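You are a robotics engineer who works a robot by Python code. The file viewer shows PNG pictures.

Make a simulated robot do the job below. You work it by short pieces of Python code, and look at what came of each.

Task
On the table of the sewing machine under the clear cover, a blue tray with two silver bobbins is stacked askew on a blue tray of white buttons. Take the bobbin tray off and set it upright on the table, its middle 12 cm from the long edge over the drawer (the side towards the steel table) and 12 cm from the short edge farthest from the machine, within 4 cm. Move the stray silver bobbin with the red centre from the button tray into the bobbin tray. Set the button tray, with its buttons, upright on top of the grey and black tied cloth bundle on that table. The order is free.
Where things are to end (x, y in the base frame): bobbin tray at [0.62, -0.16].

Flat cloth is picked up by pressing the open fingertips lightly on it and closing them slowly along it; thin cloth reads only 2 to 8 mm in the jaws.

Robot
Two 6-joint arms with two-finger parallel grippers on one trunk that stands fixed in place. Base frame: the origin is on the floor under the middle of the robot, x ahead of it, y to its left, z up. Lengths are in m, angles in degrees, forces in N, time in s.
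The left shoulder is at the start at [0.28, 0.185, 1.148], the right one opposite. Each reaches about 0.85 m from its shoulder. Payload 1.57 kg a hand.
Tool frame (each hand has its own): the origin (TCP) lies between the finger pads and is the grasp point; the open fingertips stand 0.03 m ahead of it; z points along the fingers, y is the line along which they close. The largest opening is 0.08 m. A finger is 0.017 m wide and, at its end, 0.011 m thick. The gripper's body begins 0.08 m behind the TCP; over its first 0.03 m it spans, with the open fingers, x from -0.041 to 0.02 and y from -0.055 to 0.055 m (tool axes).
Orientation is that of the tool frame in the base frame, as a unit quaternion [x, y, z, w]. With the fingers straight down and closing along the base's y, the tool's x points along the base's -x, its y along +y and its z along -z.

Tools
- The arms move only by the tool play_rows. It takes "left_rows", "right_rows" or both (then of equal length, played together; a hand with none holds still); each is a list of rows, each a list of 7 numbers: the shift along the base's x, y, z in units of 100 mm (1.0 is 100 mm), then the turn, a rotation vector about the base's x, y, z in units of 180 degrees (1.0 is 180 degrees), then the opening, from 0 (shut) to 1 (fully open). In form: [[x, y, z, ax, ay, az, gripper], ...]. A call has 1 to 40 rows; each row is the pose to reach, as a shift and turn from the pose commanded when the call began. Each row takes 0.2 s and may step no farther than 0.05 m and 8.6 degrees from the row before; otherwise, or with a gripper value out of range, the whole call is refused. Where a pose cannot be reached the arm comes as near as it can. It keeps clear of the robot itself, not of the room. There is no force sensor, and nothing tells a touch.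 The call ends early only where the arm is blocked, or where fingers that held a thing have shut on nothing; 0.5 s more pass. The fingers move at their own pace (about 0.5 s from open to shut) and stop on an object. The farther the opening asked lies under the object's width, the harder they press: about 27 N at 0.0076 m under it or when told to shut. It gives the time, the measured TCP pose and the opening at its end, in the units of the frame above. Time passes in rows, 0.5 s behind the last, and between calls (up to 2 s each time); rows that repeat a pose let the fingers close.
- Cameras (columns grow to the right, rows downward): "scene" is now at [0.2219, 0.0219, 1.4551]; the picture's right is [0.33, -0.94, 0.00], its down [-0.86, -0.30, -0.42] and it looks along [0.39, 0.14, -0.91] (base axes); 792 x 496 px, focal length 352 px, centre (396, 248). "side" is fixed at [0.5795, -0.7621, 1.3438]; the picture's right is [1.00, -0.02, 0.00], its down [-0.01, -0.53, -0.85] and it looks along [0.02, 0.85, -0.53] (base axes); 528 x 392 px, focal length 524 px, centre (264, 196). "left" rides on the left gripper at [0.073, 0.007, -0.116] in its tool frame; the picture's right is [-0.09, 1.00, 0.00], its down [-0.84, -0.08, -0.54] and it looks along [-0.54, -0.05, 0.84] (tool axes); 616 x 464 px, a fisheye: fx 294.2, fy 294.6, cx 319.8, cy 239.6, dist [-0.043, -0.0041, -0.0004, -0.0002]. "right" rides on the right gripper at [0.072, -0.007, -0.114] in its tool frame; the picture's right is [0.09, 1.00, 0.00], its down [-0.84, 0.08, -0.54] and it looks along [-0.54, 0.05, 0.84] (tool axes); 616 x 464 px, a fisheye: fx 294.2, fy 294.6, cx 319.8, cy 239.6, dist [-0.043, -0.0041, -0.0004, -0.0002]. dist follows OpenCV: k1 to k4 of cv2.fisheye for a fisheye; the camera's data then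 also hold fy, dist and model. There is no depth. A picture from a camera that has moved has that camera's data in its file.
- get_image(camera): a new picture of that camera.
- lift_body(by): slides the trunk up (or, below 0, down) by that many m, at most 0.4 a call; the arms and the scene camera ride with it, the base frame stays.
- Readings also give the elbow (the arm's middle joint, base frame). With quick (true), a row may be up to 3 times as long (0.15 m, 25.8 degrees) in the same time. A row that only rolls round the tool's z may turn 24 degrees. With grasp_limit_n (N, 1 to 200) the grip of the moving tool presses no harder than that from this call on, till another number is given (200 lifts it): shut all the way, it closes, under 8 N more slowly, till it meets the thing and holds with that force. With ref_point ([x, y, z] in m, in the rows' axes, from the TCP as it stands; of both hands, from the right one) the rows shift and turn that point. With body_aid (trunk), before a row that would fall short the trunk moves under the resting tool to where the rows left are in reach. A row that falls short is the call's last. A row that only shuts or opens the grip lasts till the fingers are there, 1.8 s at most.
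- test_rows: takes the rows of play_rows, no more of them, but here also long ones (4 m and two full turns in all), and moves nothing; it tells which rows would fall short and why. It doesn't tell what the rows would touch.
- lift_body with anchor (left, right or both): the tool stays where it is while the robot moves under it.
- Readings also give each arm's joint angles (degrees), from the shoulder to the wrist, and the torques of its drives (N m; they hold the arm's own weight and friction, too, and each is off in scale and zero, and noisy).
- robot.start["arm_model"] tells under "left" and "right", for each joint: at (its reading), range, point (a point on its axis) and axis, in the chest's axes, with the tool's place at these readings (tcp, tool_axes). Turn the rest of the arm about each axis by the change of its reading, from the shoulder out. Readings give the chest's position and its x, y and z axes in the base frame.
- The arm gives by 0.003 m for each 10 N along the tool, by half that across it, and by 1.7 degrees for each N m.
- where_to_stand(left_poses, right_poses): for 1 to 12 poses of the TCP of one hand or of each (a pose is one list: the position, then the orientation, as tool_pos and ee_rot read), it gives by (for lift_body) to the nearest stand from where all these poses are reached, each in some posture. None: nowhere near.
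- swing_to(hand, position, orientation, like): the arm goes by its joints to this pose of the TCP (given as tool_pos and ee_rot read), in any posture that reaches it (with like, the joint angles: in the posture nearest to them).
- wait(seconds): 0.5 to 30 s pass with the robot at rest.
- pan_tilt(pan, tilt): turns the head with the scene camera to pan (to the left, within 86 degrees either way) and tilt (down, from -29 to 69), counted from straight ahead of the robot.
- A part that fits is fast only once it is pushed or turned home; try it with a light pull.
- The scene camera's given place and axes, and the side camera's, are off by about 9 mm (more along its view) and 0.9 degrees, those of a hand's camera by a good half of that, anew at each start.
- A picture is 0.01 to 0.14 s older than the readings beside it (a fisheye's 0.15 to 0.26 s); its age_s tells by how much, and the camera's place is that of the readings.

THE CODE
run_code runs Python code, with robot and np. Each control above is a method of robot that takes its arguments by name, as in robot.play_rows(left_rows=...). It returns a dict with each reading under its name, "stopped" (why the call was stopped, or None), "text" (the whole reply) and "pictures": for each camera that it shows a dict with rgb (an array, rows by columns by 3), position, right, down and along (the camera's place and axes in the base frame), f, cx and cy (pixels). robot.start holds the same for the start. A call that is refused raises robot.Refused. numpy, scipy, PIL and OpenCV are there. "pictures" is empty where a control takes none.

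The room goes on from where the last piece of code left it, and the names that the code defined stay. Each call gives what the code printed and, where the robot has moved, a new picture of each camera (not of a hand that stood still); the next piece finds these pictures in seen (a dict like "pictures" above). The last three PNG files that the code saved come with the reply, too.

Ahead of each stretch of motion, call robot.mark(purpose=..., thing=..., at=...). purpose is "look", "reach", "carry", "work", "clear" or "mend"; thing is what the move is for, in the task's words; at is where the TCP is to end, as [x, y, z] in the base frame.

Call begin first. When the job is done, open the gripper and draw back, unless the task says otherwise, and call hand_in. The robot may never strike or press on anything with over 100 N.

Request:
begin()

```text
The code runs in /workdir/runs/start0.
t: 0.0
left_tool_pos: [0.5577, 0.2437, 1.083]
left_ee_rot: [0.0, 1.0, -0.001, 0.0]
left_width: 0.0799
left_joint angles: [12.0, 1.3, 0.0, 130.3, 0.0, 48.4, -12.0]
left_joint torques: [0.62, -5.5, -0.49, -6.26, -0.08, 0.05, -0.02]
left_elbow: [0.3236, 0.1941, 1.4768]
right_tool_pos: [0.5419, -0.2769, 1.083]
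right_ee_rot: [-0.001, 1.0, 0.0, 0.0]
right_width: 0.08
right_joint angles: [19.5, 0.2, 0.0, 131.5, 0.0, 48.2, -19.5]
right_joint torques: [0.87, -6.07, 0.3, -4.14, 0.02, 0.01, 0.03]
right_elbow: [0.3131, -0.1973, 1.4752]
trunk travel left (down, up): [-0.743, 0.247]
chest position: [0.28, 0.0006, 1.1483]
chest axes: [[1.0, 0.0, -0.0001], [0.0, 1.0, 0.0], [0.0001, 0.0, 1.0]]
head pan, tilt: [19.5, 65.4]
at 0 s; pictures: scene, right, left, side
```

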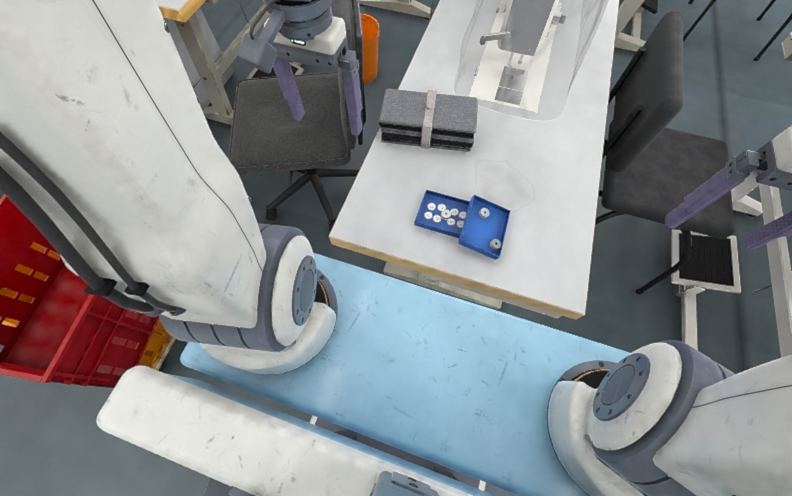

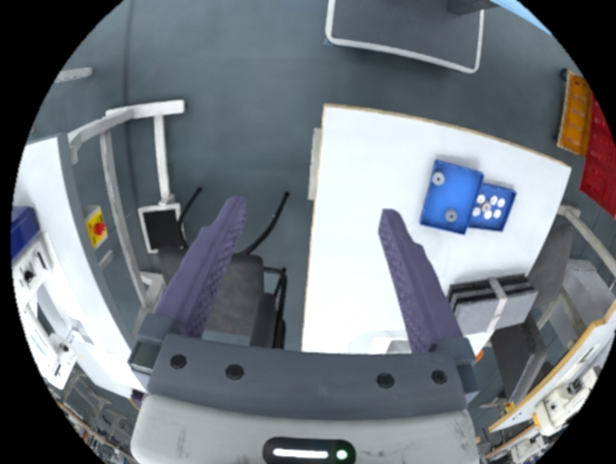

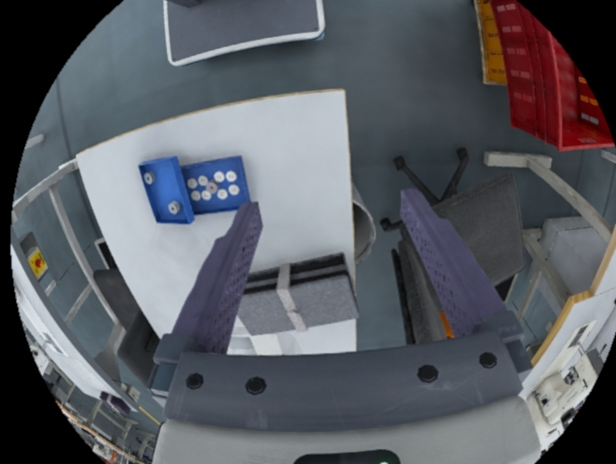

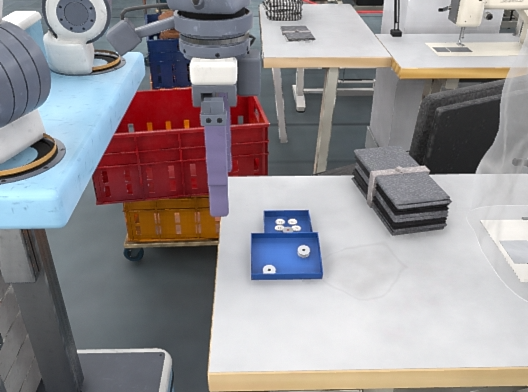

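```python
import cv2, json
from PIL import Image
S=robot.start
print(S.keys())
for k,p in S['pictures'].items():
    print(k,{a:(b if a!='rgb' else b.shape) for a,b in p.items()})
print(S['arm_model'])
def crop(p,x0,y0,x1,y1,s,name):
    im=cv2.resize(p['rgb'][y0:y1,x0:x1],None,fx=s,fy=s,interpolation=cv2.INTER_CUBIC)
    Image.fromarray(im).save(name)
P0=S['pictures']
crop(P0['scene'],400,170,530,280,8,'a.png')
crop(P0['side'],235,195,345,295,9,'b.png')
crop(P0['left'],125,140,265,240,8,'c.png')
```

```text
dict_keys(['stopped', 'text', 't', 'left_tool_pos', 'left_ee_rot', 'left_width', 'left_joint angles', 'left_joint torques', 'left_elbow', 'right_tool_pos', 'right_ee_rot', 'right_width', 'right_joint angles', 'right_joint torques', 'right_elbow', 'trunk travel left (down, up)', 'chest position', 'chest axes', 'head pan, tilt', 'pictures', 'arm_model'])
scene {'position': array([0.2219, 0.0219, 1.4551]), 'right': array([ 0.3344, -0.9424,  0.    ]), 'down': array([-0.8569, -0.3041, -0.4163]), 'along': array([ 0.3923,  0.1392, -0.9092]), 'f': 351.7, 'cx': 396.0, 'cy': 248.0, 'age_s': 0.048, 'rgb': (496, 792, 3)}
right {'position': array([ 0.4705, -0.2833,  1.199 ]), 'right': array([-0.0917,  0.9958, -0.001 ]), 'down': array([0.8357, 0.0775, 0.5437]), 'along': array([ 0.5415,  0.049 , -0.8393]), 'f': 294.2, 'cx': 319.8, 'cy': 239.6, 'fy': 294.6, 'dist': array([-0.043 , -0.0041, -0.0004, -0.0002]), 'model': 'fisheye', 'age_s': 0.156, 'rgb': (464, 616, 3)}
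left {'position': array([0.4856, 0.2517, 1.2001]), 'right': array([ 0.0934,  0.9956, -0.0014]), 'down': array([ 0.8367, -0.0778,  0.542 ]), 'along': array([ 0.5396, -0.0517, -0.8403]), 'f': 294.2, 'cx': 319.8, 'cy': 239.6, 'fy': 294.6, 'dist': array([-0.043 , -0.0041, -0.0004, -0.0002]), 'model': 'fisheye', 'age_s': 0.245, 'rgb': (464, 616, 3)}
side {'position': array([ 0.5795, -0.7621,  1.3438]), 'right': array([ 0.9997, -0.0224,  0.    ]), 'down': array([-0.0118, -0.5286, -0.8488]), 'along': array([ 0.019 ,  0.8486, -0.5287]), 'f': 524.5, 'cx': 264.0, 'cy': 196.0, 'age_s': 0.105, 'rgb': (392, 528, 3)}
{'left': {'at': [11.98, 1.28, 0.0, 130.32, -0.01, 48.38, -11.98], 'range': [[-112.0, 112.0], [-18.0, 155.0], [0.0, 0.0], [2.0, 147.0], [-164.0, 164.0], [-115.0, 115.0], [-172.0, 172.0]], 'point': [[-0.0001, 0.185, -0.0999], [-0.0001, 0.185, 0.0001], [0.0021, 0.1855, 0.0987], [0.0418, 0.1939, 0.3278], [0.1331, 0.2133, 0.2925], [0.278, 0.244, 0.1609], [0.278, 0.244, 0.0909]], 'axis': [[-0.0001, 0.0, 1.0], [-0.2076, 0.9782, 0.0], [0.0, 0.0, 0.0], [-0.2076, 0.9782, 0.0], [-0.7315, -0.1552, 0.6639], [-0.2075, 0.9782, 0.0001], [-0.0003, -0.0001, 1.0]], 'slides': [False, False, False, False, False, False, False], 'tcp': [0.2781, 0.244, -0.0641], 'tool_axes': [[-1.0, 0.0, -0.0003], [0.0, 1.0, 0.0001], [0.0003, 0.0001, -1.0]]}, 'right': {'at': [19.46, 0.22, 0.0, 131.55, -0.01, 48.23, -19.45], 'range': [[-112.0, 112.0], [-18.0, 155.0], [0.0, 0.0], [2.0, 147.0], [-164.0, 164.0], [-115.0, 115.0], [-172.0, 172.0]], 'point': [[-0.0001, -0.185, -0.0999], [-0.0001, -0.185, 0.0001], [0.0003, -0.1851, 0.0987], [0.0345, -0.1972, 0.3286], [0.1224, -0.2283, 0.2929], [0.2618, -0.2775, 0.161], [0.2618, -0.2775, 0.091]], 'axis': [[0.0001, 0.0, -1.0], [0.3331, 0.9429, 0.0], [0.0, 0.0, 0.0], [0.3331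, 0.9429, 0.0], [0.7033, -0.2485, -0.6661], [0.3331, 0.9429, -0.0001], [0.0001, -0.0001, -1.0]], 'slides': [False, False, False, False, False, False, False], 'tcp': [0.2618, -0.2775, -0.064], 'tool_axes': [[-1.0, 0.0, -0.0001], [0.0, 1.0, -0.0001], [0.0001, -0.0001, -1.0]]}}
at 0 s; pictures: a.png, b.png, c.png
```

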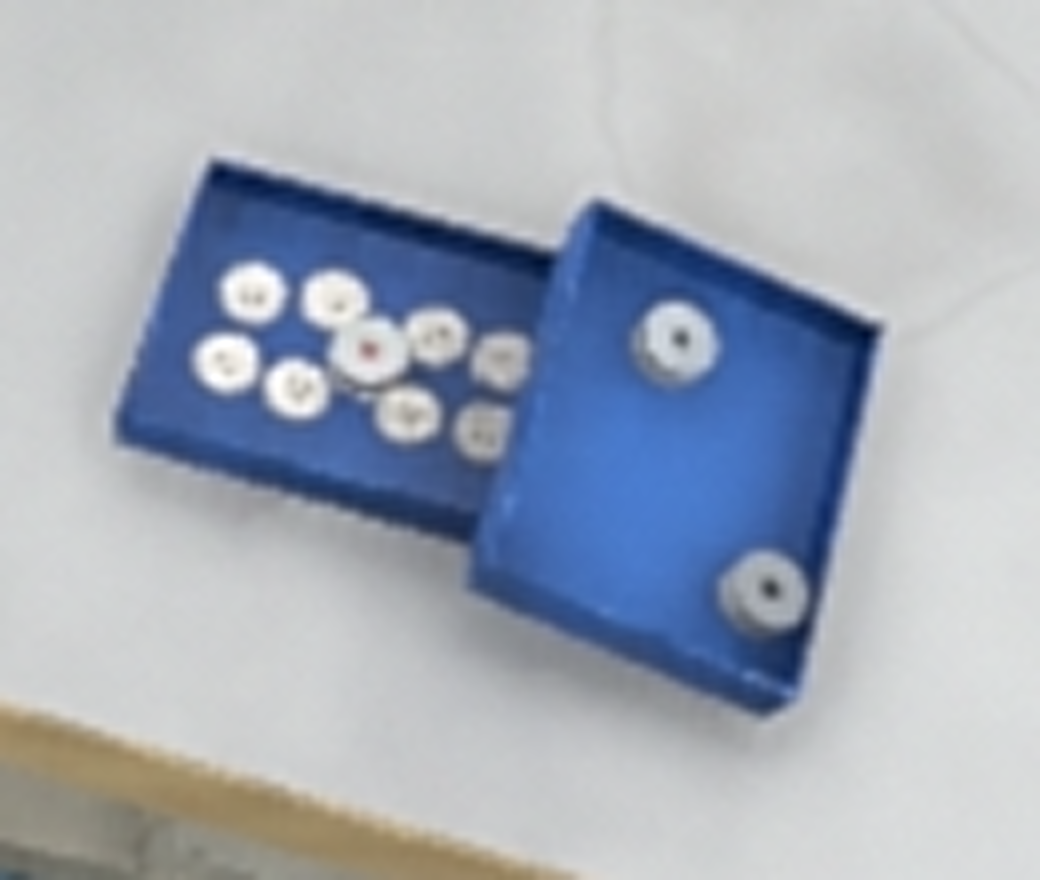

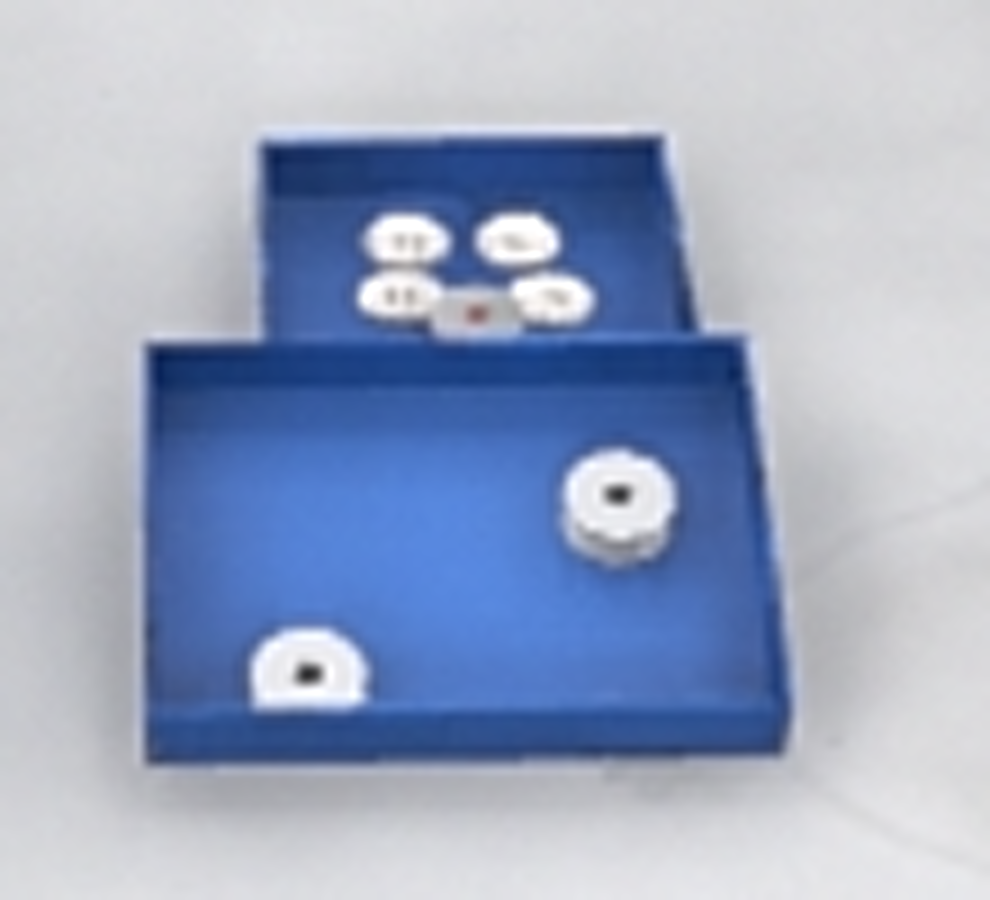

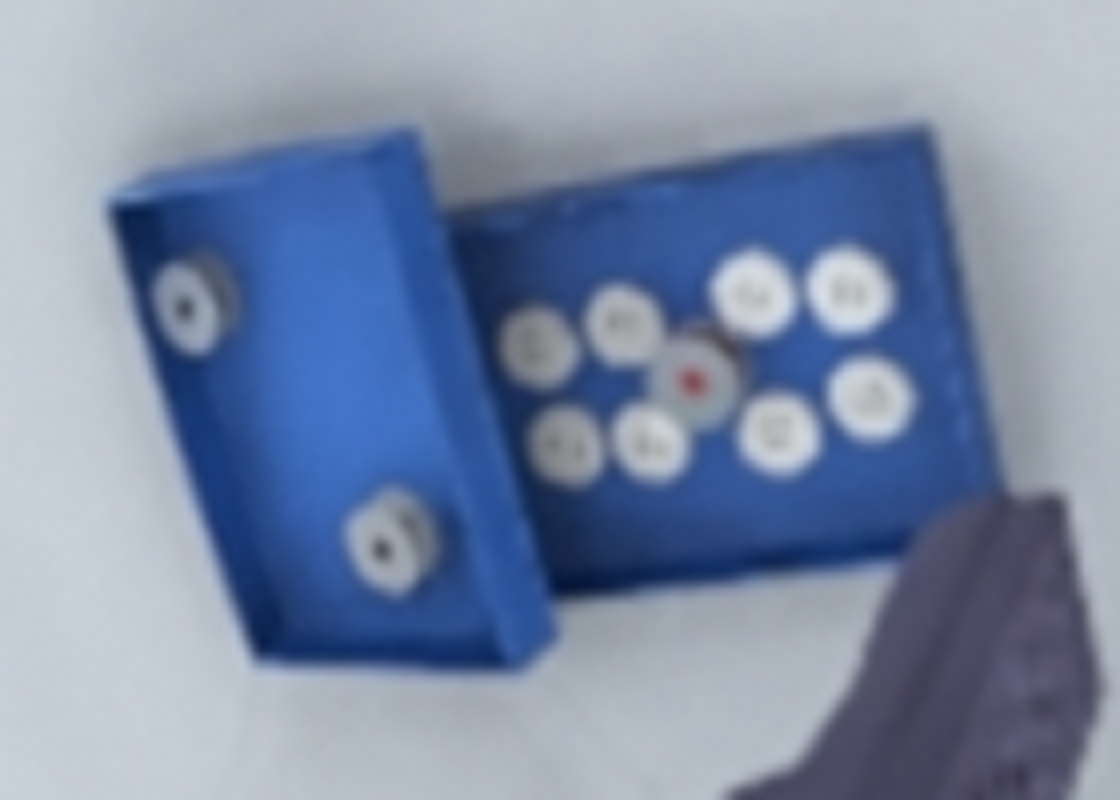

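```python
crop(P0['right'],410,145,530,245,8,'a.png')
crop(P0['side'],340,135,470,245,8,'b.png')
crop(P0['scene'],365,75,495,165,8,'c.png')
```

```text
at 0 s; pictures: a.png, b.png, c.png
```

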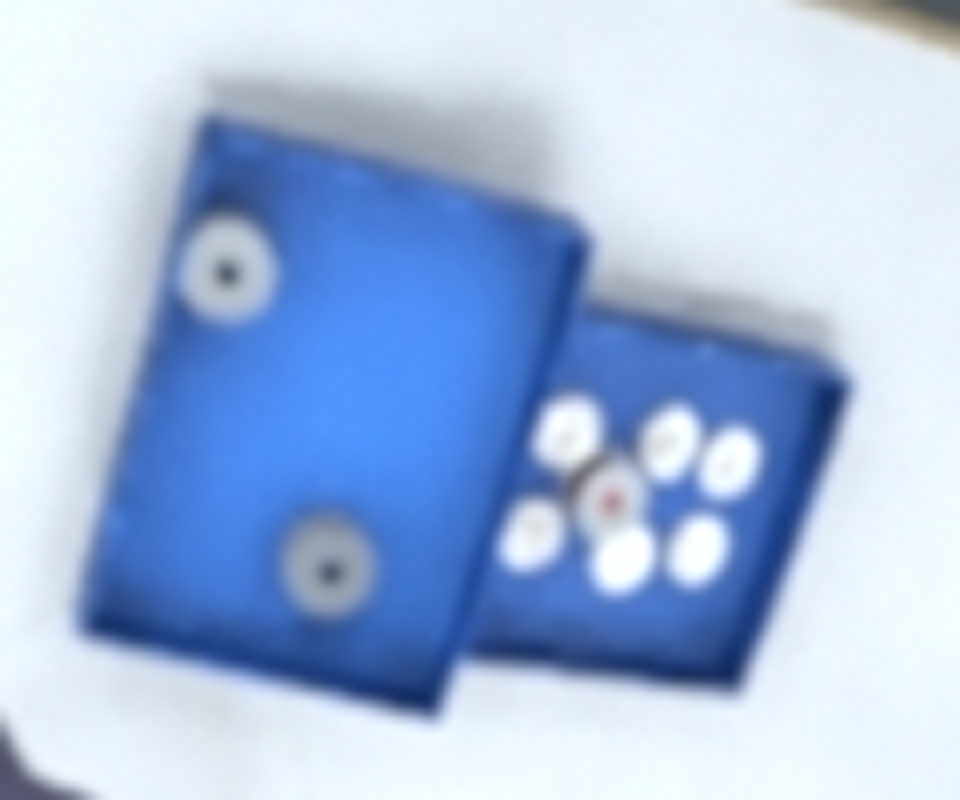

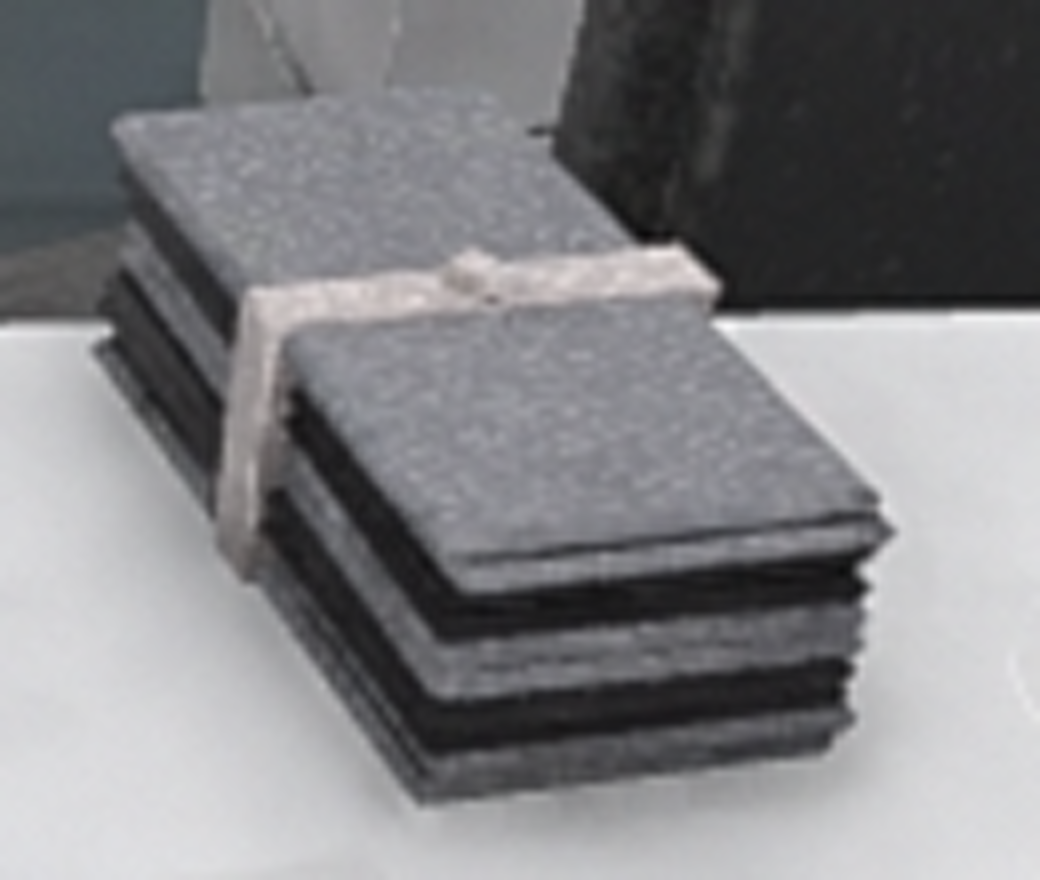

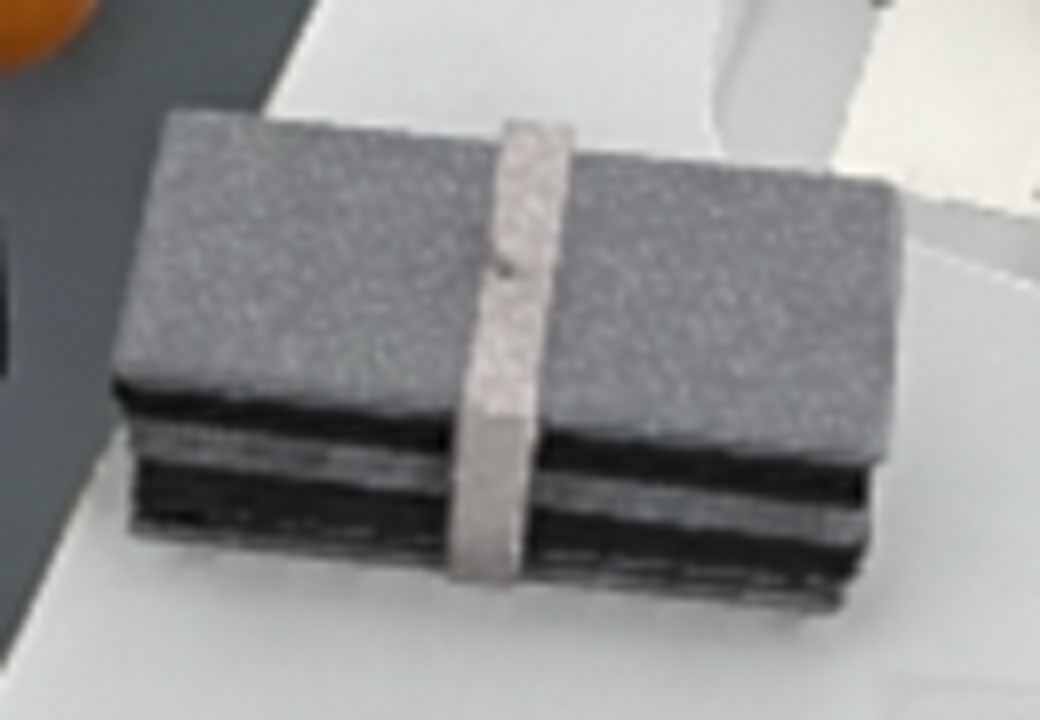

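```python
from scipy.spatial.transform import Rotation as Rot
from scipy.optimize import least_squares
def Rm(p): 
    R=np.array([p['right'],p['down'],p['along']]).T
    u,_,vt=np.linalg.svd(R); return u@vt
def ray(p,uv):
    if p.get('model')=='fisheye':
        x=(uv[0]-p['cx'])/p['f']; y=(uv[1]-p['cy'])/p['fy']; rd=np.hypot(x,y); th=rd; k=p['dist']
        for _ in range(20): th=rd/(1+k[0]*th**2+k[1]*th**4+k[2]*th**6+k[3]*th**8)
        d=np.array([np.sin(th)*x/rd,np.sin(th)*y/rd,np.cos(th)])
    else:
        d=np.array([(uv[0]-p['cx'])/p['f'],(uv[1]-p['cy'])/p['f'],1]); d/=np.linalg.norm(d)
    return np.array(p['position']),Rm(p)@d
def proj(p,X):
    c=Rm(p).T@(np.array(X)-p['position'])
    if p.get('model')=='fisheye':
        r=np.hypot(c[0],c[1]); th=np.arctan2(r,c[2]); k=p['dist']
        rd=th*(1+k[0]*th**2+k[1]*th**4+k[2]*th**6+k[3]*th**8)
        return np.array([p['cx']+p['f']*rd*c[0]/r,p['cy']+p['fy']*rd*c[1]/r])
    return np.array([p['cx']+p['f']*c[0]/c[2],p['cy']+p['f']*c[1]/c[2]])
def onz(p,uv,z):
    o,d=ray(p,uv); return o+d*(z-o[2])/d[2]
def tri(obs):
    A=np.zeros((3,3));b=np.zeros(3)
    for p,uv in obs:
        o,d=ray(p,uv); M=np.eye(3)-np.outer(d,d); A+=M; b+=M@o
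    return np.linalg.solve(A,b)
def C(x0,y0,s): return lambda u,v:(x0+u/s,y0+v/s)
sc=C(400,170,8); sd=C(235,195,9); lf=C(125,140,8); rt=C(410,145,8)
sdb=C(340,135,8); scb=C(365,75,8)
obs={
'A':dict(scene=sc(800,690),side=sd(145,708),left=lf(108,203),right=rt(205,118)),
'B':dict(scene=sc(487,548),side=sd(145,343),left=lf(365,160),right=rt(578,222)),
'C':dict(scene=sc(595,198),side=sd(748,337),left=lf(522,672),right=rt(438,718)),
'D':dict(scene=sc(886,325),side=sd(795,700),left=lf(255,664),right=rt(78,630)),
'b1':dict(scene=sc(770,589),side=sd(309,673),left=lf(184,308),right=rt(227,273)),
'b2':dict(scene=sc(681,339),side=sd(618,494),left=lf(381,549),right=rt(330,571)),
'red':dict(scene=sc(370,349),side=sd(477,314),left=lf(693,381),right=rt(612,501)),
'E':dict(scene=sc(115,415),side=sd(260,142),left=lf(932,122),right=rt(852,378)),
'F':dict(scene=sc(212,158),side=sd(665,135),right=rt(742,694)),
'u1':dict(scene=sc(226,362),side=sd(407,240),left=lf(850,291),right=rt(730,463)),
'u2':dict(scene=sc(252,293),side=sd(518,240),left=lf(871,398),right=rt(698,550)),
'u3':dict(scene=sc(297,388),side=sd(401,296),left=lf(753,293),right=rt(671,443)),
'u4':dict(scene=sc(335,298),side=sd(551,298),left=lf(779,433),right=rt(622,558)),
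'T1':dict(scene=(330,237),side=(217,177),left=(345,90),right=(571,168)),
'T2':dict(scene=(585,314),side=(208,374),left=(77,155),right=(324,105)),
'c1':dict(scene=scb(112,372),side=sdb(112,122)),
'c2':dict(scene=scb(170,110),side=sdb(490,90)),
'c3':dict(scene=scb(900,182),side=sdb(878,498)),
'c4':dict(scene=scb(886,450),side=sdb(452,556)),
'c4b':dict(scene=scb(840,615),side=sdb(420,805)),
'knot':dict(scene=scb(515,250),side=sdb(472,265)),
}
np.set_printoptions(precision=4,suppress=True,linewidth=150)
X0={}
for k,o in obs.items():
    X=tri([(P0[c],uv) for c,uv in o.items()]); X0[k]=X
    print(k,X,{c:np.round(proj(P0[c],X)-uv,1).tolist() for c,uv in o.items()})
crop(P0['scene'],310,200,620,340,4,'a.png')
crop(P0['side'],190,160,528,392,3,'b.png')
crop(P0['left'],225,235,375,350,7,'c.png')
```

```text
A [ 0.5765 -0.0854  0.7666] {'scene': [-1.0, -1.0], 'side': [2.1, 1.2], 'left': [-1.6, -0.2], 'right': [1.0, -1.8]}
B [0.5774 0.0013 0.7869] {'scene': [0.5, -0.0], 'side': [2.2, 1.4], 'left': [-0.8, -0.2], 'right': [2.5, -1.1]}
C [0.6968 0.0029 0.787 ] {'scene': [0.2, -1.4], 'side': [1.4, 0.6], 'left': [-0.8, -0.4], 'right': [1.1, -2.2]}
D [ 0.6964 -0.0847  0.7667] {'scene': [-0.4, -1.3], 'side': [1.2, 0.8], 'left': [-1.0, -0.3], 'right': [0.7, -1.7]}
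b1 [ 0.6068 -0.0723  0.7646] {'scene': [-0.3, -1.9], 'side': [1.6, 0.7], 'left': [-0.9, 0.1], 'right': [0.7, -3.4]}
b2 [ 0.6686 -0.0313  0.7745] {'scene': [0.1, -1.6], 'side': [1.6, 0.6], 'left': [-0.8, -0.2], 'right': [1.0, -2.8]}
red [0.6465 0.0502 0.7594] {'scene': [0.3, -1.9], 'side': [1.6, 0.7], 'left': [-0.7, -0.2], 'right': [1.1, -3.1]}
E [0.6013 0.1135 0.7599] {'scene': [-0.4, -2.0], 'side': [1.2, 1.4], 'left': [-1.3, 1.6], 'right': [1.5, -3.7]}
F [0.6906 0.1103 0.7648] {'scene': [0.8, -2.0], 'side': [0.9, 0.5], 'right': [1.0, -2.9]}
u1 [0.6336 0.0881 0.7524] {'scene': [0.5, -2.2], 'side': [1.6, 0.6], 'left': [-0.5, -0.5], 'right': [1.0, -3.2]}
u2 [0.6581 0.0876 0.7527] {'scene': [0.6, -2.1], 'side': [1.6, 0.5], 'left': [-0.5, -0.6], 'right': [1.1, -3.1]}
u3 [0.6312 0.0664 0.7531] {'scene': [0.3, -2.0], 'side': [1.5, 0.5], 'left': [-0.5, -0.1], 'right': [0.9, -3.3]}
u4 [0.6636 0.0645 0.7531] {'scene': [0.4, -1.9], 'side': [1.6, 0.7], 'left': [-0.6, -0.3], 'right': [1.2, -3.0]}
T1 [0.5099 0.2831 0.7442] {'scene': [-0.2, -2.4], 'side': [6.4, 0.4], 'left': [-2.5, -3.2], 'right': [1.6, -5.4]}
T2 [ 0.5165 -0.2746  0.7486] {'scene': [-3.5, -1.3], 'side': [2.7, 1.1], 'left': [-1.9, 0.8], 'right': [-0.9, -3.0]}
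c1 [0.8005 0.2704 0.8155] {'scene': [0.0, -0.7], 'side': [-0.5, 0.6]}
c2 [0.9114 0.2927 0.8129] {'scene': [0.0, -0.7], 'side': [-0.5, 0.6]}
c3 [0.9475 0.0659 0.8202] {'scene': [0.0, -0.0], 'side': [-0.0, 0.0]}
c4 [0.8416 0.0437 0.82  ] {'scene': [-0.0, 0.0], 'side': [0.0, -0.0]}
c4b [0.8426 0.0435 0.7482] {'scene': [0.0, -0.5], 'side': [-0.4, 0.4]}
knot [0.8749 0.1682 0.8267] {'scene': [0.0, -0.3], 'side': [-0.2, 0.2]}
at 0 s; pictures: a.png, b.png, c.png
```

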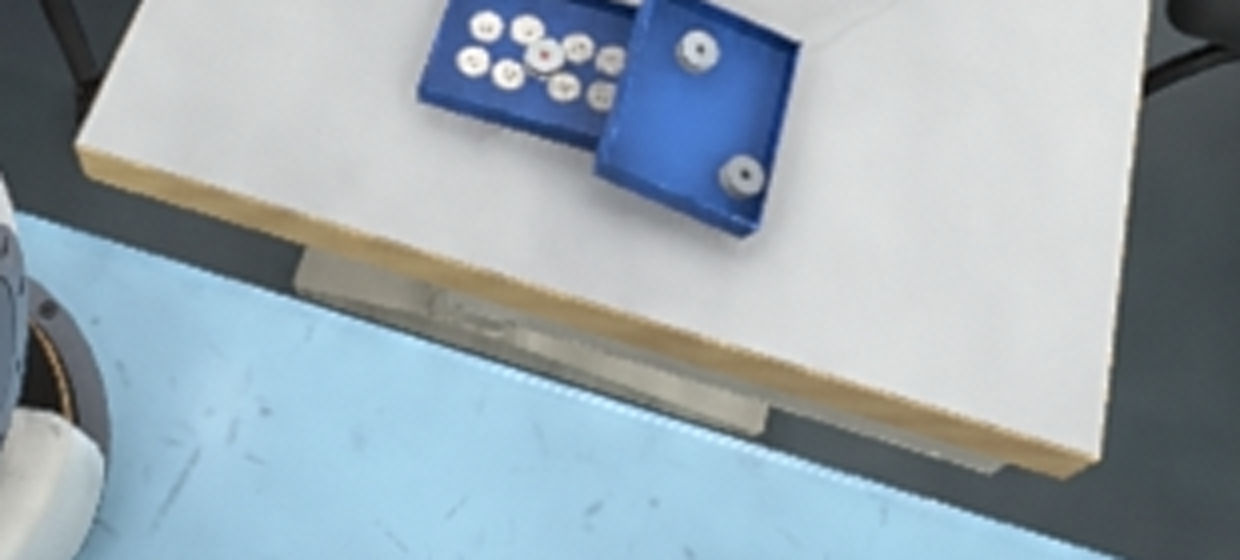

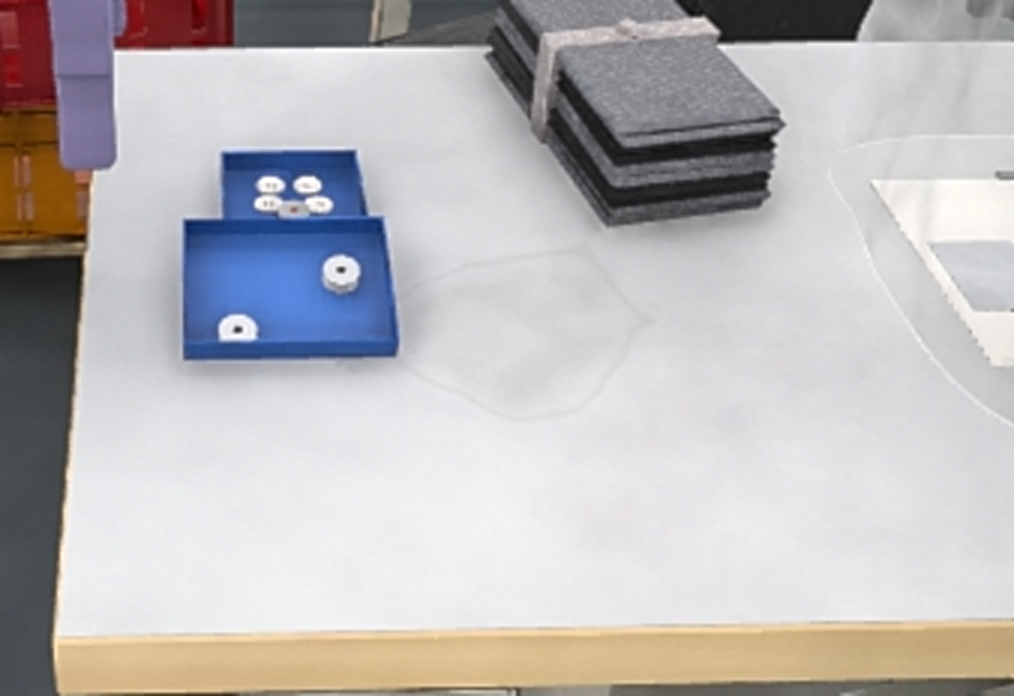

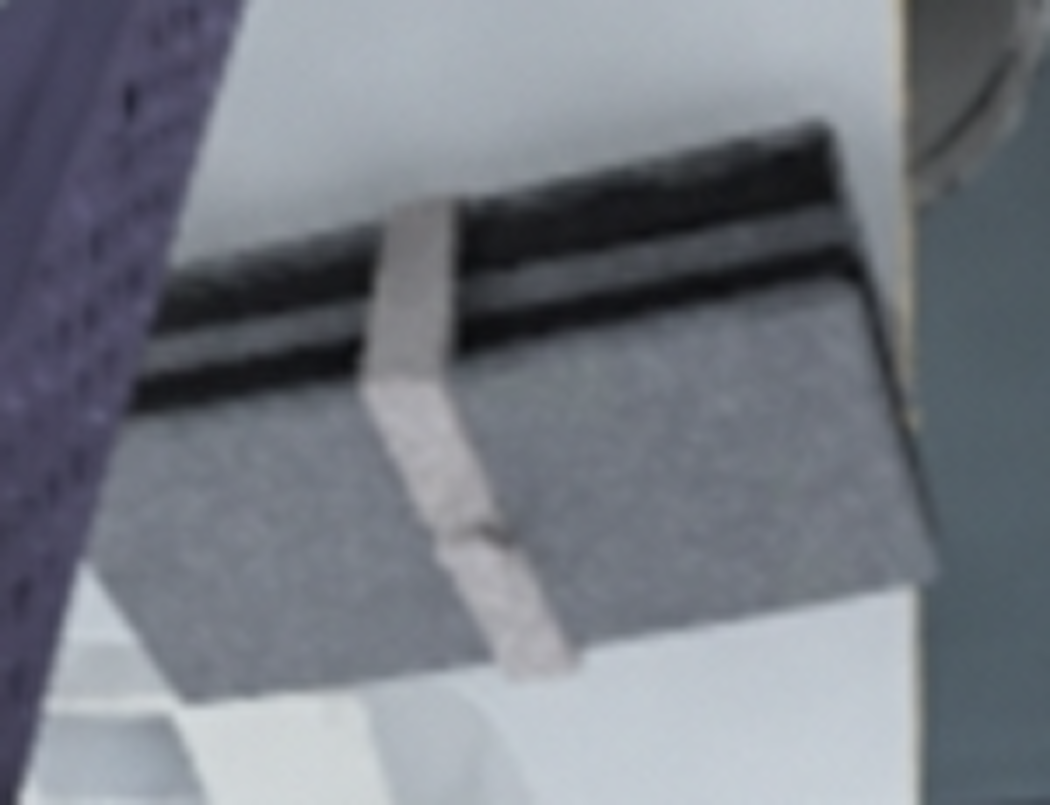

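```python
def cropim(p,x0,y0,x1,y1,s,pts=(),lines=()):
    im=cv2.resize(p['rgb'][y0:y1,x0:x1],None,fx=s,fy=s,interpolation=cv2.INTER_CUBIC).copy()
    for X in pts:
        uv=(proj(p,X)-[x0,y0])*s
        cv2.circle(im,(int(uv[0]),int(uv[1])),3,(255,0,0),-1)
    for L in lines:
        q=[]
        for a,b in zip(L[:-1],L[1:]):
            for t in np.linspace(0,1,12): q.append((proj(p,np.array(a)*(1-t)+np.array(b)*t)-[x0,y0])*s)
        cv2.polylines(im,[np.array(q).astype(np.int32)],False,(255,255,0),1,cv2.LINE_AA)
    return im
def tips(pos,q,w):
    R=Rot.from_quat(q).as_matrix()
    return [np.array(pos)+R@np.array([x,sg*(w/2+dy),0.03]) for sg in(-1,1) for x in(-.0085,.0085) for dy in (0,0.011)]
tl=tips(S['left_tool_pos'],S['left_ee_rot'],.08); tr=tips(S['right_tool_pos'],S['right_ee_rot'],.08)
a=np.hstack([cropim(P0['scene'],280,90,370,150,7,tl),cropim(P0['scene'],660,200,770,260,7,tr)])
Image.fromarray(a).save('a.png')
Image.fromarray(cropim(P0['side'],190,100,250,230,7,tr+tl)).save('b.png')
Image.fromarray(np.vstack([cropim(P0['left'],210,170,450,260,5,tl),cropim(P0['right'],190,170,430,260,5,tr)])).save('c.png')
```

```text
at 0 s; pictures: a.png, b.png, c.png
```

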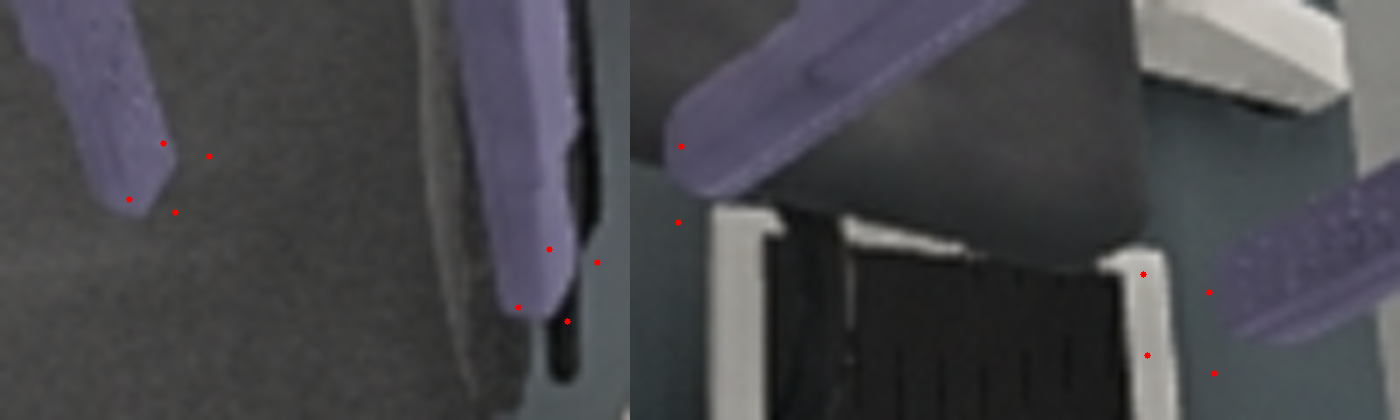

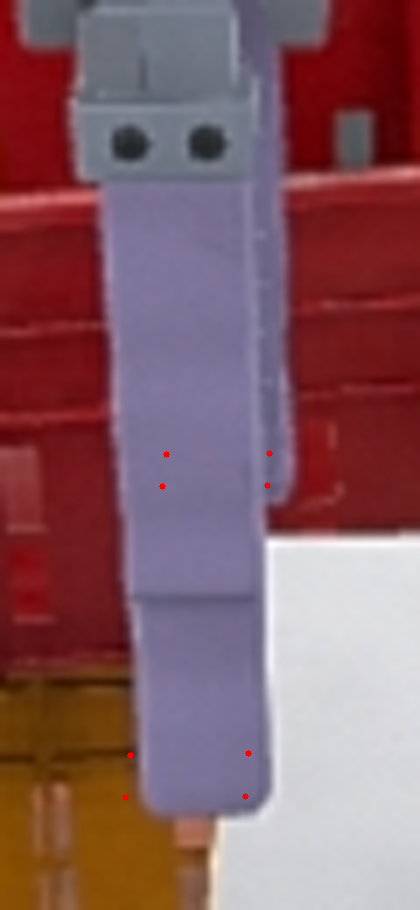

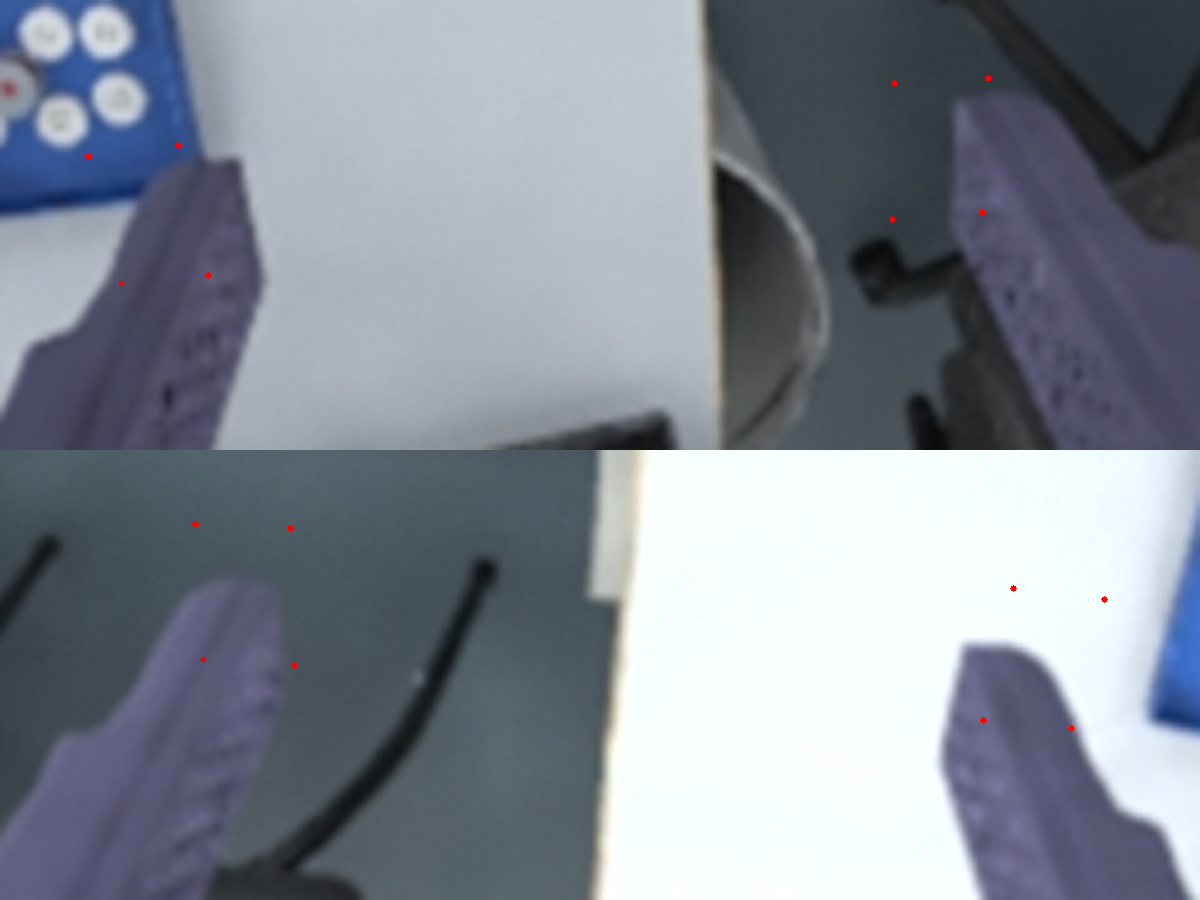

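```python
# frames: name -> (camera, picture, toolpose or None)
FR={c:(c,P0[c],None) for c in P0}
def corr(p,d):
    R=Rm(p); R2=R@Rot.from_rotvec(d[3:]).as_matrix()
    q=dict(p); q['position']=np.array(p['position'])+R@d[:3]; q['right'],q['down'],q['along']=R2.T; return q
def toolpt(r,h,v): return np.array(r[h+'_tool_pos'])+Rot.from_quat(r[h+'_ee_rot']).apply(v)
lt=C(210,170,5); rt2=C(190,170,5)
known=[('left',toolpt(S,'left',[0,-.04,.03]),lt(252,220),1.0),('left',toolpt(S,'left',[0,.04,.03]),lt(953,162),1.0),
('right',toolpt(S,'right',[0,-.04,.03]),rt2(280,195),1.0),('right',toolpt(S,'right',[0,.04,.03]),rt2(952,255),1.0),
('scene',toolpt(S,'left',[0,.04,.03]),C(280,90,7)(162,188),1.0),('scene',toolpt(S,'right',[0,-.04,.03]),C(660,200,7)(589,299),1.0),
('side',toolpt(S,'right',[0,.04,.03]),C(190,100,7)(236,505),1.0)]
obs['T1']=dict(scene=C(310,200,4)(76,146),left=(345,90),right=(571,168))
obs['T2']=dict(scene=C(310,200,4)(1102,459),side=C(190,160,3)(53,637),left=(77,155),right=(324,105))
lb=C(225,235,7)
obs['c1']['left']=lb(855,280); obs['c2']['left']=lb(938,580); obs['c3']['left']=lb(188,706); obs['knot']['left']=lb(478,553)
cams=['scene','side','left','right']
def BA(verbose=True):
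    names=list(obs)
    x0=np.concatenate([np.zeros(24)]+[tri([(FR[f][1],uv) for f,uv in obs[k].items()]) for k in names])
    def res(x):
        D={c:x[6*i:6*i+6] for i,c in enumerate(cams)}
        Q={f:corr(v[1],D[v[0]]) for f,v in FR.items()}
        r=[]
        for c in cams:
            s=1 if c in('scene','side') else .6
            r+=list(D[c]/(s*np.array([.005,.005,.008,.009,.009,.009])))
        for j,k in enumerate(names):
            X=x[24+3*j:27+3*j]
            sg=0.3 if k[0] in 'bur' else 1.0
            for f,uv in obs[k].items(): r+=list((proj(Q[f],X)-uv)/sg)
        for f,X,uv,sg in known: r+=list((proj(Q[f],X)-uv)/sg)
        return np.array(r)
    s=least_squares(res,x0,loss='soft_l1',f_scale=2,x_scale=0.01)
    x=s.x; D={c:x[6*i:6*i+6] for i,c in enumerate(cams)}
    cov=np.linalg.inv(s.jac.T@s.jac); sd_=np.sqrt(np.diag(cov))
    Q={f:corr(v[1],D[v[0]]) for f,v in FR.items()}
    XX={k:x[24+3*j:27+3*j] for j,k in enumerate(names)}
    if verbose:
        for c in cams: print(c,D[c][:3],np.degrees(D[c][3:]))
        for j,k in enumerate(names): print(k,XX[k],sd_[24+3*j:27+3*j],{f:np.round(proj(Q[f],XX[k])-uv,1).tolist() for f,uv in obs[k].items()})
        for f,X,uv,sg in known: print(f,np.round(proj(Q[f],X)-uv,1))
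    return D,Q,XX
D,Q,XX=BA()
```

```text
scene [-0.0002  0.0017  0.0146] [0.6034 0.1586 0.7777]
side [-0.003  -0.0001  0.0066] [ 0.3145 -0.0142 -0.1333]
left [-0.0066 -0.0001 -0.    ] [ 0.3275 -0.0959  0.0263]
right [ 0.0032 -0.0041 -0.0081] [ 0.1847  0.1743 -0.1868]
A [ 0.571  -0.0835  0.7745] [0.0016 0.0014 0.0025] {'scene': [-0.2, 1.1], 'side': [0.3, 0.4], 'left': [-0.7, -0.6], 'right': [0.5, 1.5]}
B [0.5716 0.0013 0.7956] [0.0016 0.0015 0.0025] {'scene': [0.7, 2.3], 'side': [0.5, 0.7], 'left': [-0.1, -0.6], 'right': [1.6, 2.2]}
C [0.6893 0.0029 0.7955] [0.0018 0.0015 0.0025] {'scene': [-0.2, 0.0], 'side': [-0.4, 0.1], 'left': [-0.0, -0.1], 'right': [-0.2, 0.5]}
D [ 0.6894 -0.083   0.7743] [0.0018 0.0015 0.0026] {'scene': [-0.3, 0.0], 'side': [-0.7, 0.3], 'left': [-0.1, -0.0], 'right': [-0.2, 0.9]}
b1 [ 0.601  -0.0706  0.7726] [0.0013 0.0009 0.002 ] {'scene': [0.1, -0.1], 'side': [0.0, -0.0], 'left': [0.1, 0.0], 'right': [0.0, -0.1]}
b2 [ 0.6617 -0.0305  0.7828] [0.0014 0.0009 0.002 ] {'scene': [0.0, -0.0], 'side': [-0.1, 0.0], 'left': [0.0, -0.0], 'right': [-0.0, 0.1]}
red [0.6398 0.0492 0.7693] [0.0014 0.0009 0.0021] {'scene': [-0.0, 0.1], 'side': [0.1, 0.0], 'left': [-0.0, 0.0], 'right': [0.0, -0.0]}
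E [0.5951 0.1114 0.7705] [0.0018 0.0015 0.0028] {'scene': [-1.1, 0.4], 'side': [-0.3, 0.6], 'left': [-0.4, 1.6], 'right': [0.6, -0.5]}
F [0.6836 0.1085 0.7745] [0.0022 0.0025 0.0034] {'scene': [-0.2, -0.3], 'side': [-0.4, 0.1], 'right': [-0.3, 0.2]}
u1 [0.6271 0.0861 0.7631] [0.0014 0.0009 0.0022] {'scene': [0.1, -0.1], 'side': [0.1, -0.1], 'left': [0.0, -0.2], 'right': [-0.1, -0.0]}
u2 [0.6511 0.0855 0.7633] [0.0015 0.001  0.0022] {'scene': [0.1, -0.1], 'side': [0.1, -0.1], 'left': [0.1, -0.1], 'right': [-0.1, -0.1]}
u3 [0.6247 0.065  0.7634] [0.0014 0.0009 0.0022] {'scene': [0.0, 0.1], 'side': [0.0, -0.2], 'left': [0.1, 0.1], 'right': [-0.1, -0.1]}
u4 [0.6565 0.063  0.7633] [0.0015 0.001  0.0022] {'scene': [-0.0, 0.0], 'side': [0.0, 0.1], 'left': [-0.0, 0.1], 'right': [0.1, -0.0]}
T1 [0.5112 0.2787 0.7537] [0.0019 0.0018 0.0043] {'scene': [-0.2, -0.2], 'left': [-0.1, -0.1], 'right': [-0.2, 0.1]}
T2 [ 0.5111 -0.2696  0.7573] [0.0015 0.0014 0.0027] {'scene': [-0.8, 0.3], 'side': [0.3, 0.3], 'left': [-1.6, 0.2], 'right': [0.3, 0.0]}
c1 [0.7934 0.26   0.8284] [0.0028 0.0019 0.0033] {'scene': [0.0, -0.2], 'side': [-0.4, 0.3], 'left': [0.1, 0.2]}
c2 [0.9012 0.2792 0.8278] [0.0035 0.0023 0.0035] {'scene': [0.4, -0.5], 'side': [-0.4, 0.3], 'left': [0.3, -0.1]}
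c3 [0.9383 0.0614 0.8302] [0.0029 0.0019 0.003 ] {'scene': [-0.2, -0.2], 'side': [-0.1, 0.2], 'left': [-0.1, 0.1]}
c4 [0.8347 0.0406 0.8291] [0.0027 0.0025 0.0032] {'scene': [0.0, -0.0], 'side': [-0.0, 0.0]}
c4b [0.8362 0.0409 0.7588] [0.0029 0.0027 0.0037] {'scene': [0.0, -0.4], 'side': [-0.2, 0.2]}
knot [0.8666 0.1603 0.8385] [0.0028 0.0018 0.003 ] {'scene': [0.2, -0.3], 'side': [-0.1, 0.1], 'left': [0.1, -0.2]}
left [-0.2  0.1]
left [-0.4  0.2]
right [-0.4  0.3]
right [ 0.3 -0.6]
scene [-0.5 -0. ]
scene [-0.8 -0.3]
side [-0.6 -0.1]
at 0 s; pictures: none, as the robot has not moved
```

```python
from scipy.spatial.transform import Slerp
from scipy.special import comb
RD=Rot.from_quat([0,1,0,0])
def ori(yaw=0,rx=0,ry=0): return Rot.from_euler('z',yaw,degrees=True)*Rot.from_euler('y',ry,degrees=True)*Rot.from_euler('x',rx,degrees=True)*RD
cmd={h:dict(p=np.array(S[h+'_tool_pos']),R=RD,g=1.0) for h in('left','right')}
def plan(h,ctrl,R=None,g=None,n=8,rspan=(0,1),gspan=(0,1)):
    c=cmd[h]; Pn=np.array([c['p']]+[np.array(a,float) for a in ctrl]); m=len(Pn)-1
    R=c['R'] if R is None else R; g=c['g'] if g is None else g
    tt=np.linspace(0,1,400); B=sum(comb(m,i)*(tt**i*(1-tt)**(m-i))[:,None]*Pn[i] for i in range(m+1))
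    L=np.r_[0,np.cumsum(np.linalg.norm(np.diff(B,axis=0),axis=1))]; L=L/L[-1] if L[-1]>1e-9 else tt
    rv=(R*c['R'].inv()).as_rotvec(); out=[]
    for i in range(1,n+1):
        u=i/n; s=0.3*u+0.7*(3*u*u-2*u**3)
        p=np.array([np.interp(s,L,B[:,k]) for k in range(3)])
        sr=np.clip((s-rspan[0])/(rspan[1]-rspan[0]),0,1); sg=np.clip((s-gspan[0])/(gspan[1]-gspan[0]),0,1)
        out.append((p,Rot.from_rotvec(rv*sr)*c['R'],c['g']+(g-c['g'])*sg))
    return out
def rows(h,path):
    c=cmd[h]
    return [[float(v) for v in list((p-c['p'])*10)+list((R*c['R'].inv()).as_rotvec()/np.pi)+[np.clip(g,0,1)]] for p,R,g in path]
def play(h,path,**kw):
    global last
    r=robot.play_rows(**{h+'_rows':rows(h,path)},**kw); last=r
    p,R,g=path[-1]; cmd[h]=dict(p=np.array(p),R=R,g=g)
    print('stopped',r['stopped'],'t',r['t'],'pos',r[h+'_tool_pos'],'cmd',p,'rot err',np.degrees((Rot.from_quat(r[h+'_ee_rot'])*R.inv()).as_rotvec()).round(2),'w',r[h+'_width'])
    print(' joints',r[h+'_joint angles'],'tq',r[h+'_joint torques'],'chest',r['chest position'])
    return r
def test(h,path): 
    t=robot.test_rows(**{h+'_rows':rows(h,path)}); print(t['text']); return t
rim=(XX['B']+XX['C'])/2; Rg=ori(0.5,13.8); nrm=-Rg.apply([0,0,1])
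pre=rim+nrm*0.075
path=plan('right',[rim+nrm*0.2,pre],Rg,0.4,n=11,rspan=(0,.9))
t=test('right',path)
```

```text
every row is in reach
at 0 s; pictures: scene, side
```

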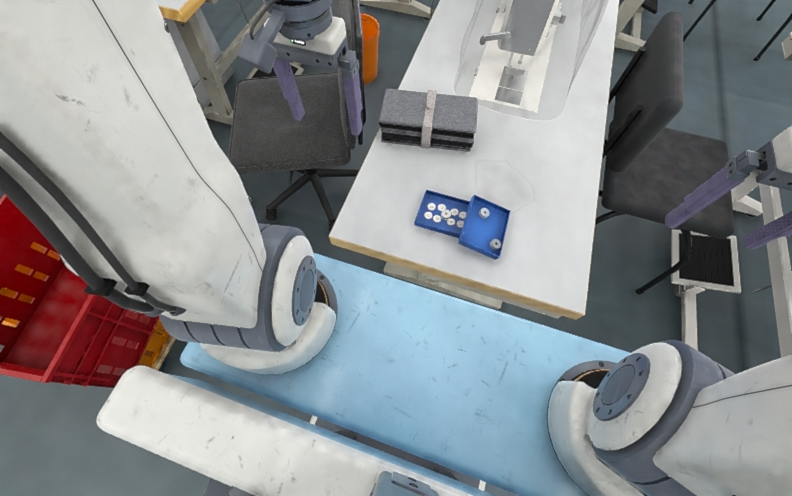

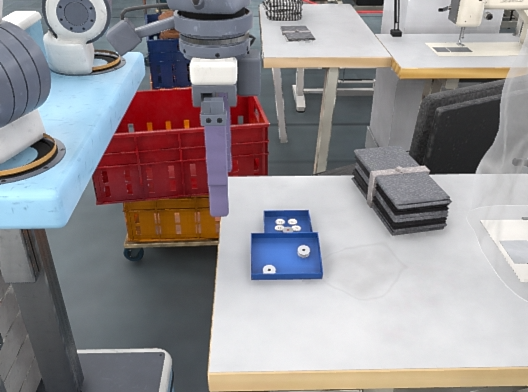

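```python
print(nrm,pre)
robot.mark(purpose='reach',thing='blue tray with two silver bobbins',at=(rim+nrm*0.017).tolist())
r1=play('right',path)
print(r1['text'])
```

```text
[ 0.0021 -0.2385  0.9711] [ 0.6306 -0.0158  0.8684]
stopped None t 3.0 pos [0.6313, -0.0157, 0.868] cmd [ 0.6306 -0.0158  0.8684] rot err [-0.13  0.19 -0.13] w 0.0308
 joints [-18.1, 44.6, 0.0, 119.4, 48.3, 17.6, -28.6] tq [1.03, -13.37, 0.17, -2.24, 0.07, 0.21, 0.06] chest [0.28, 0.0006, 1.1483]
t: 3.0
left_tool_pos: [0.5578, 0.2438, 1.0828]
left_ee_rot: [0.0, 1.0, -0.001, 0.0]
left_width: 0.0799
left_joint angles: [12.0, 1.3, 0.0, 130.3, 0.0, 48.4, -12.0]
left_joint torques: [0.6, -5.4, -0.44, -6.41, -0.08, 0.08, -0.03]
left_elbow: [0.3236, 0.1941, 1.4768]
right_tool_pos: [0.6313, -0.0157, 0.868]
right_ee_rot: [-0.003, 0.993, 0.119, -0.002]
right_width: 0.0308
right_joint angles: [-18.1, 44.6, 0.0, 119.4, 48.3, 17.6, -28.6]
right_joint torques: [1.03, -13.37, 0.17, -2.24, 0.07, 0.21, 0.06]
right_elbow: [0.5204, -0.1053, 1.3571]
right joints allow a turn about the tool's z of: [200.0, -140.0]
trunk travel left (down, up): [-0.743, 0.247]
chest position: [0.28, 0.0006, 1.1483]
chest axes: [[1.0, 0.0, -0.0001], [0.0, 1.0, 0.0], [0.0001, 0.0, 1.0]]
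head pan, tilt: [19.5, 65.4]
at 3 s; pictures: scene, right, side
```

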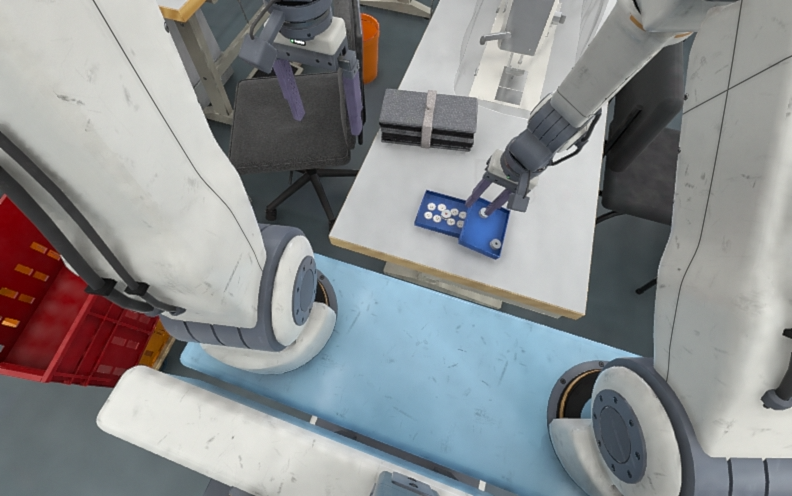

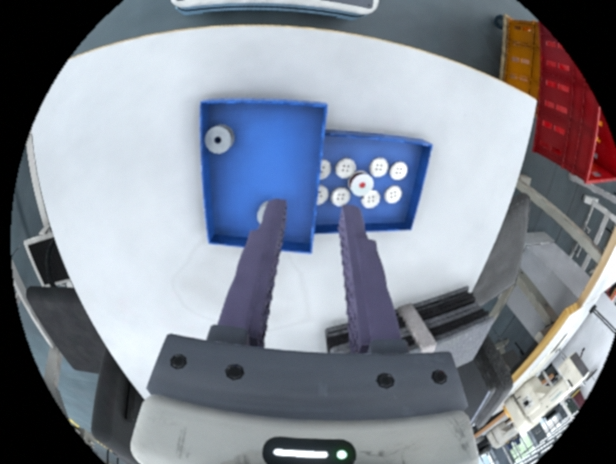

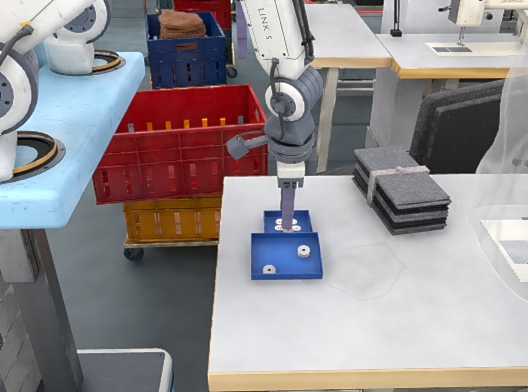

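```python
P1=dict(seen)
q=corr(P1['right'],D['right'])
tp=[toolpt(r1,'right',[0,s*r1['right_width']/2,.03]) for s in(-1,1)]
Image.fromarray(cropim(q,190,90,340,265,6,list(XX.values())+tp)).save('a.png')
Image.fromarray(cropim(q,305,115,445,245,8,list(XX.values())+tp)).save('b.png')
Image.fromarray(cropim(corr(P1['side'],D['side']),255,170,325,245,12,tp)).save('c.png')
```

```text
at 3 s; pictures: a.png, b.png, c.png
```

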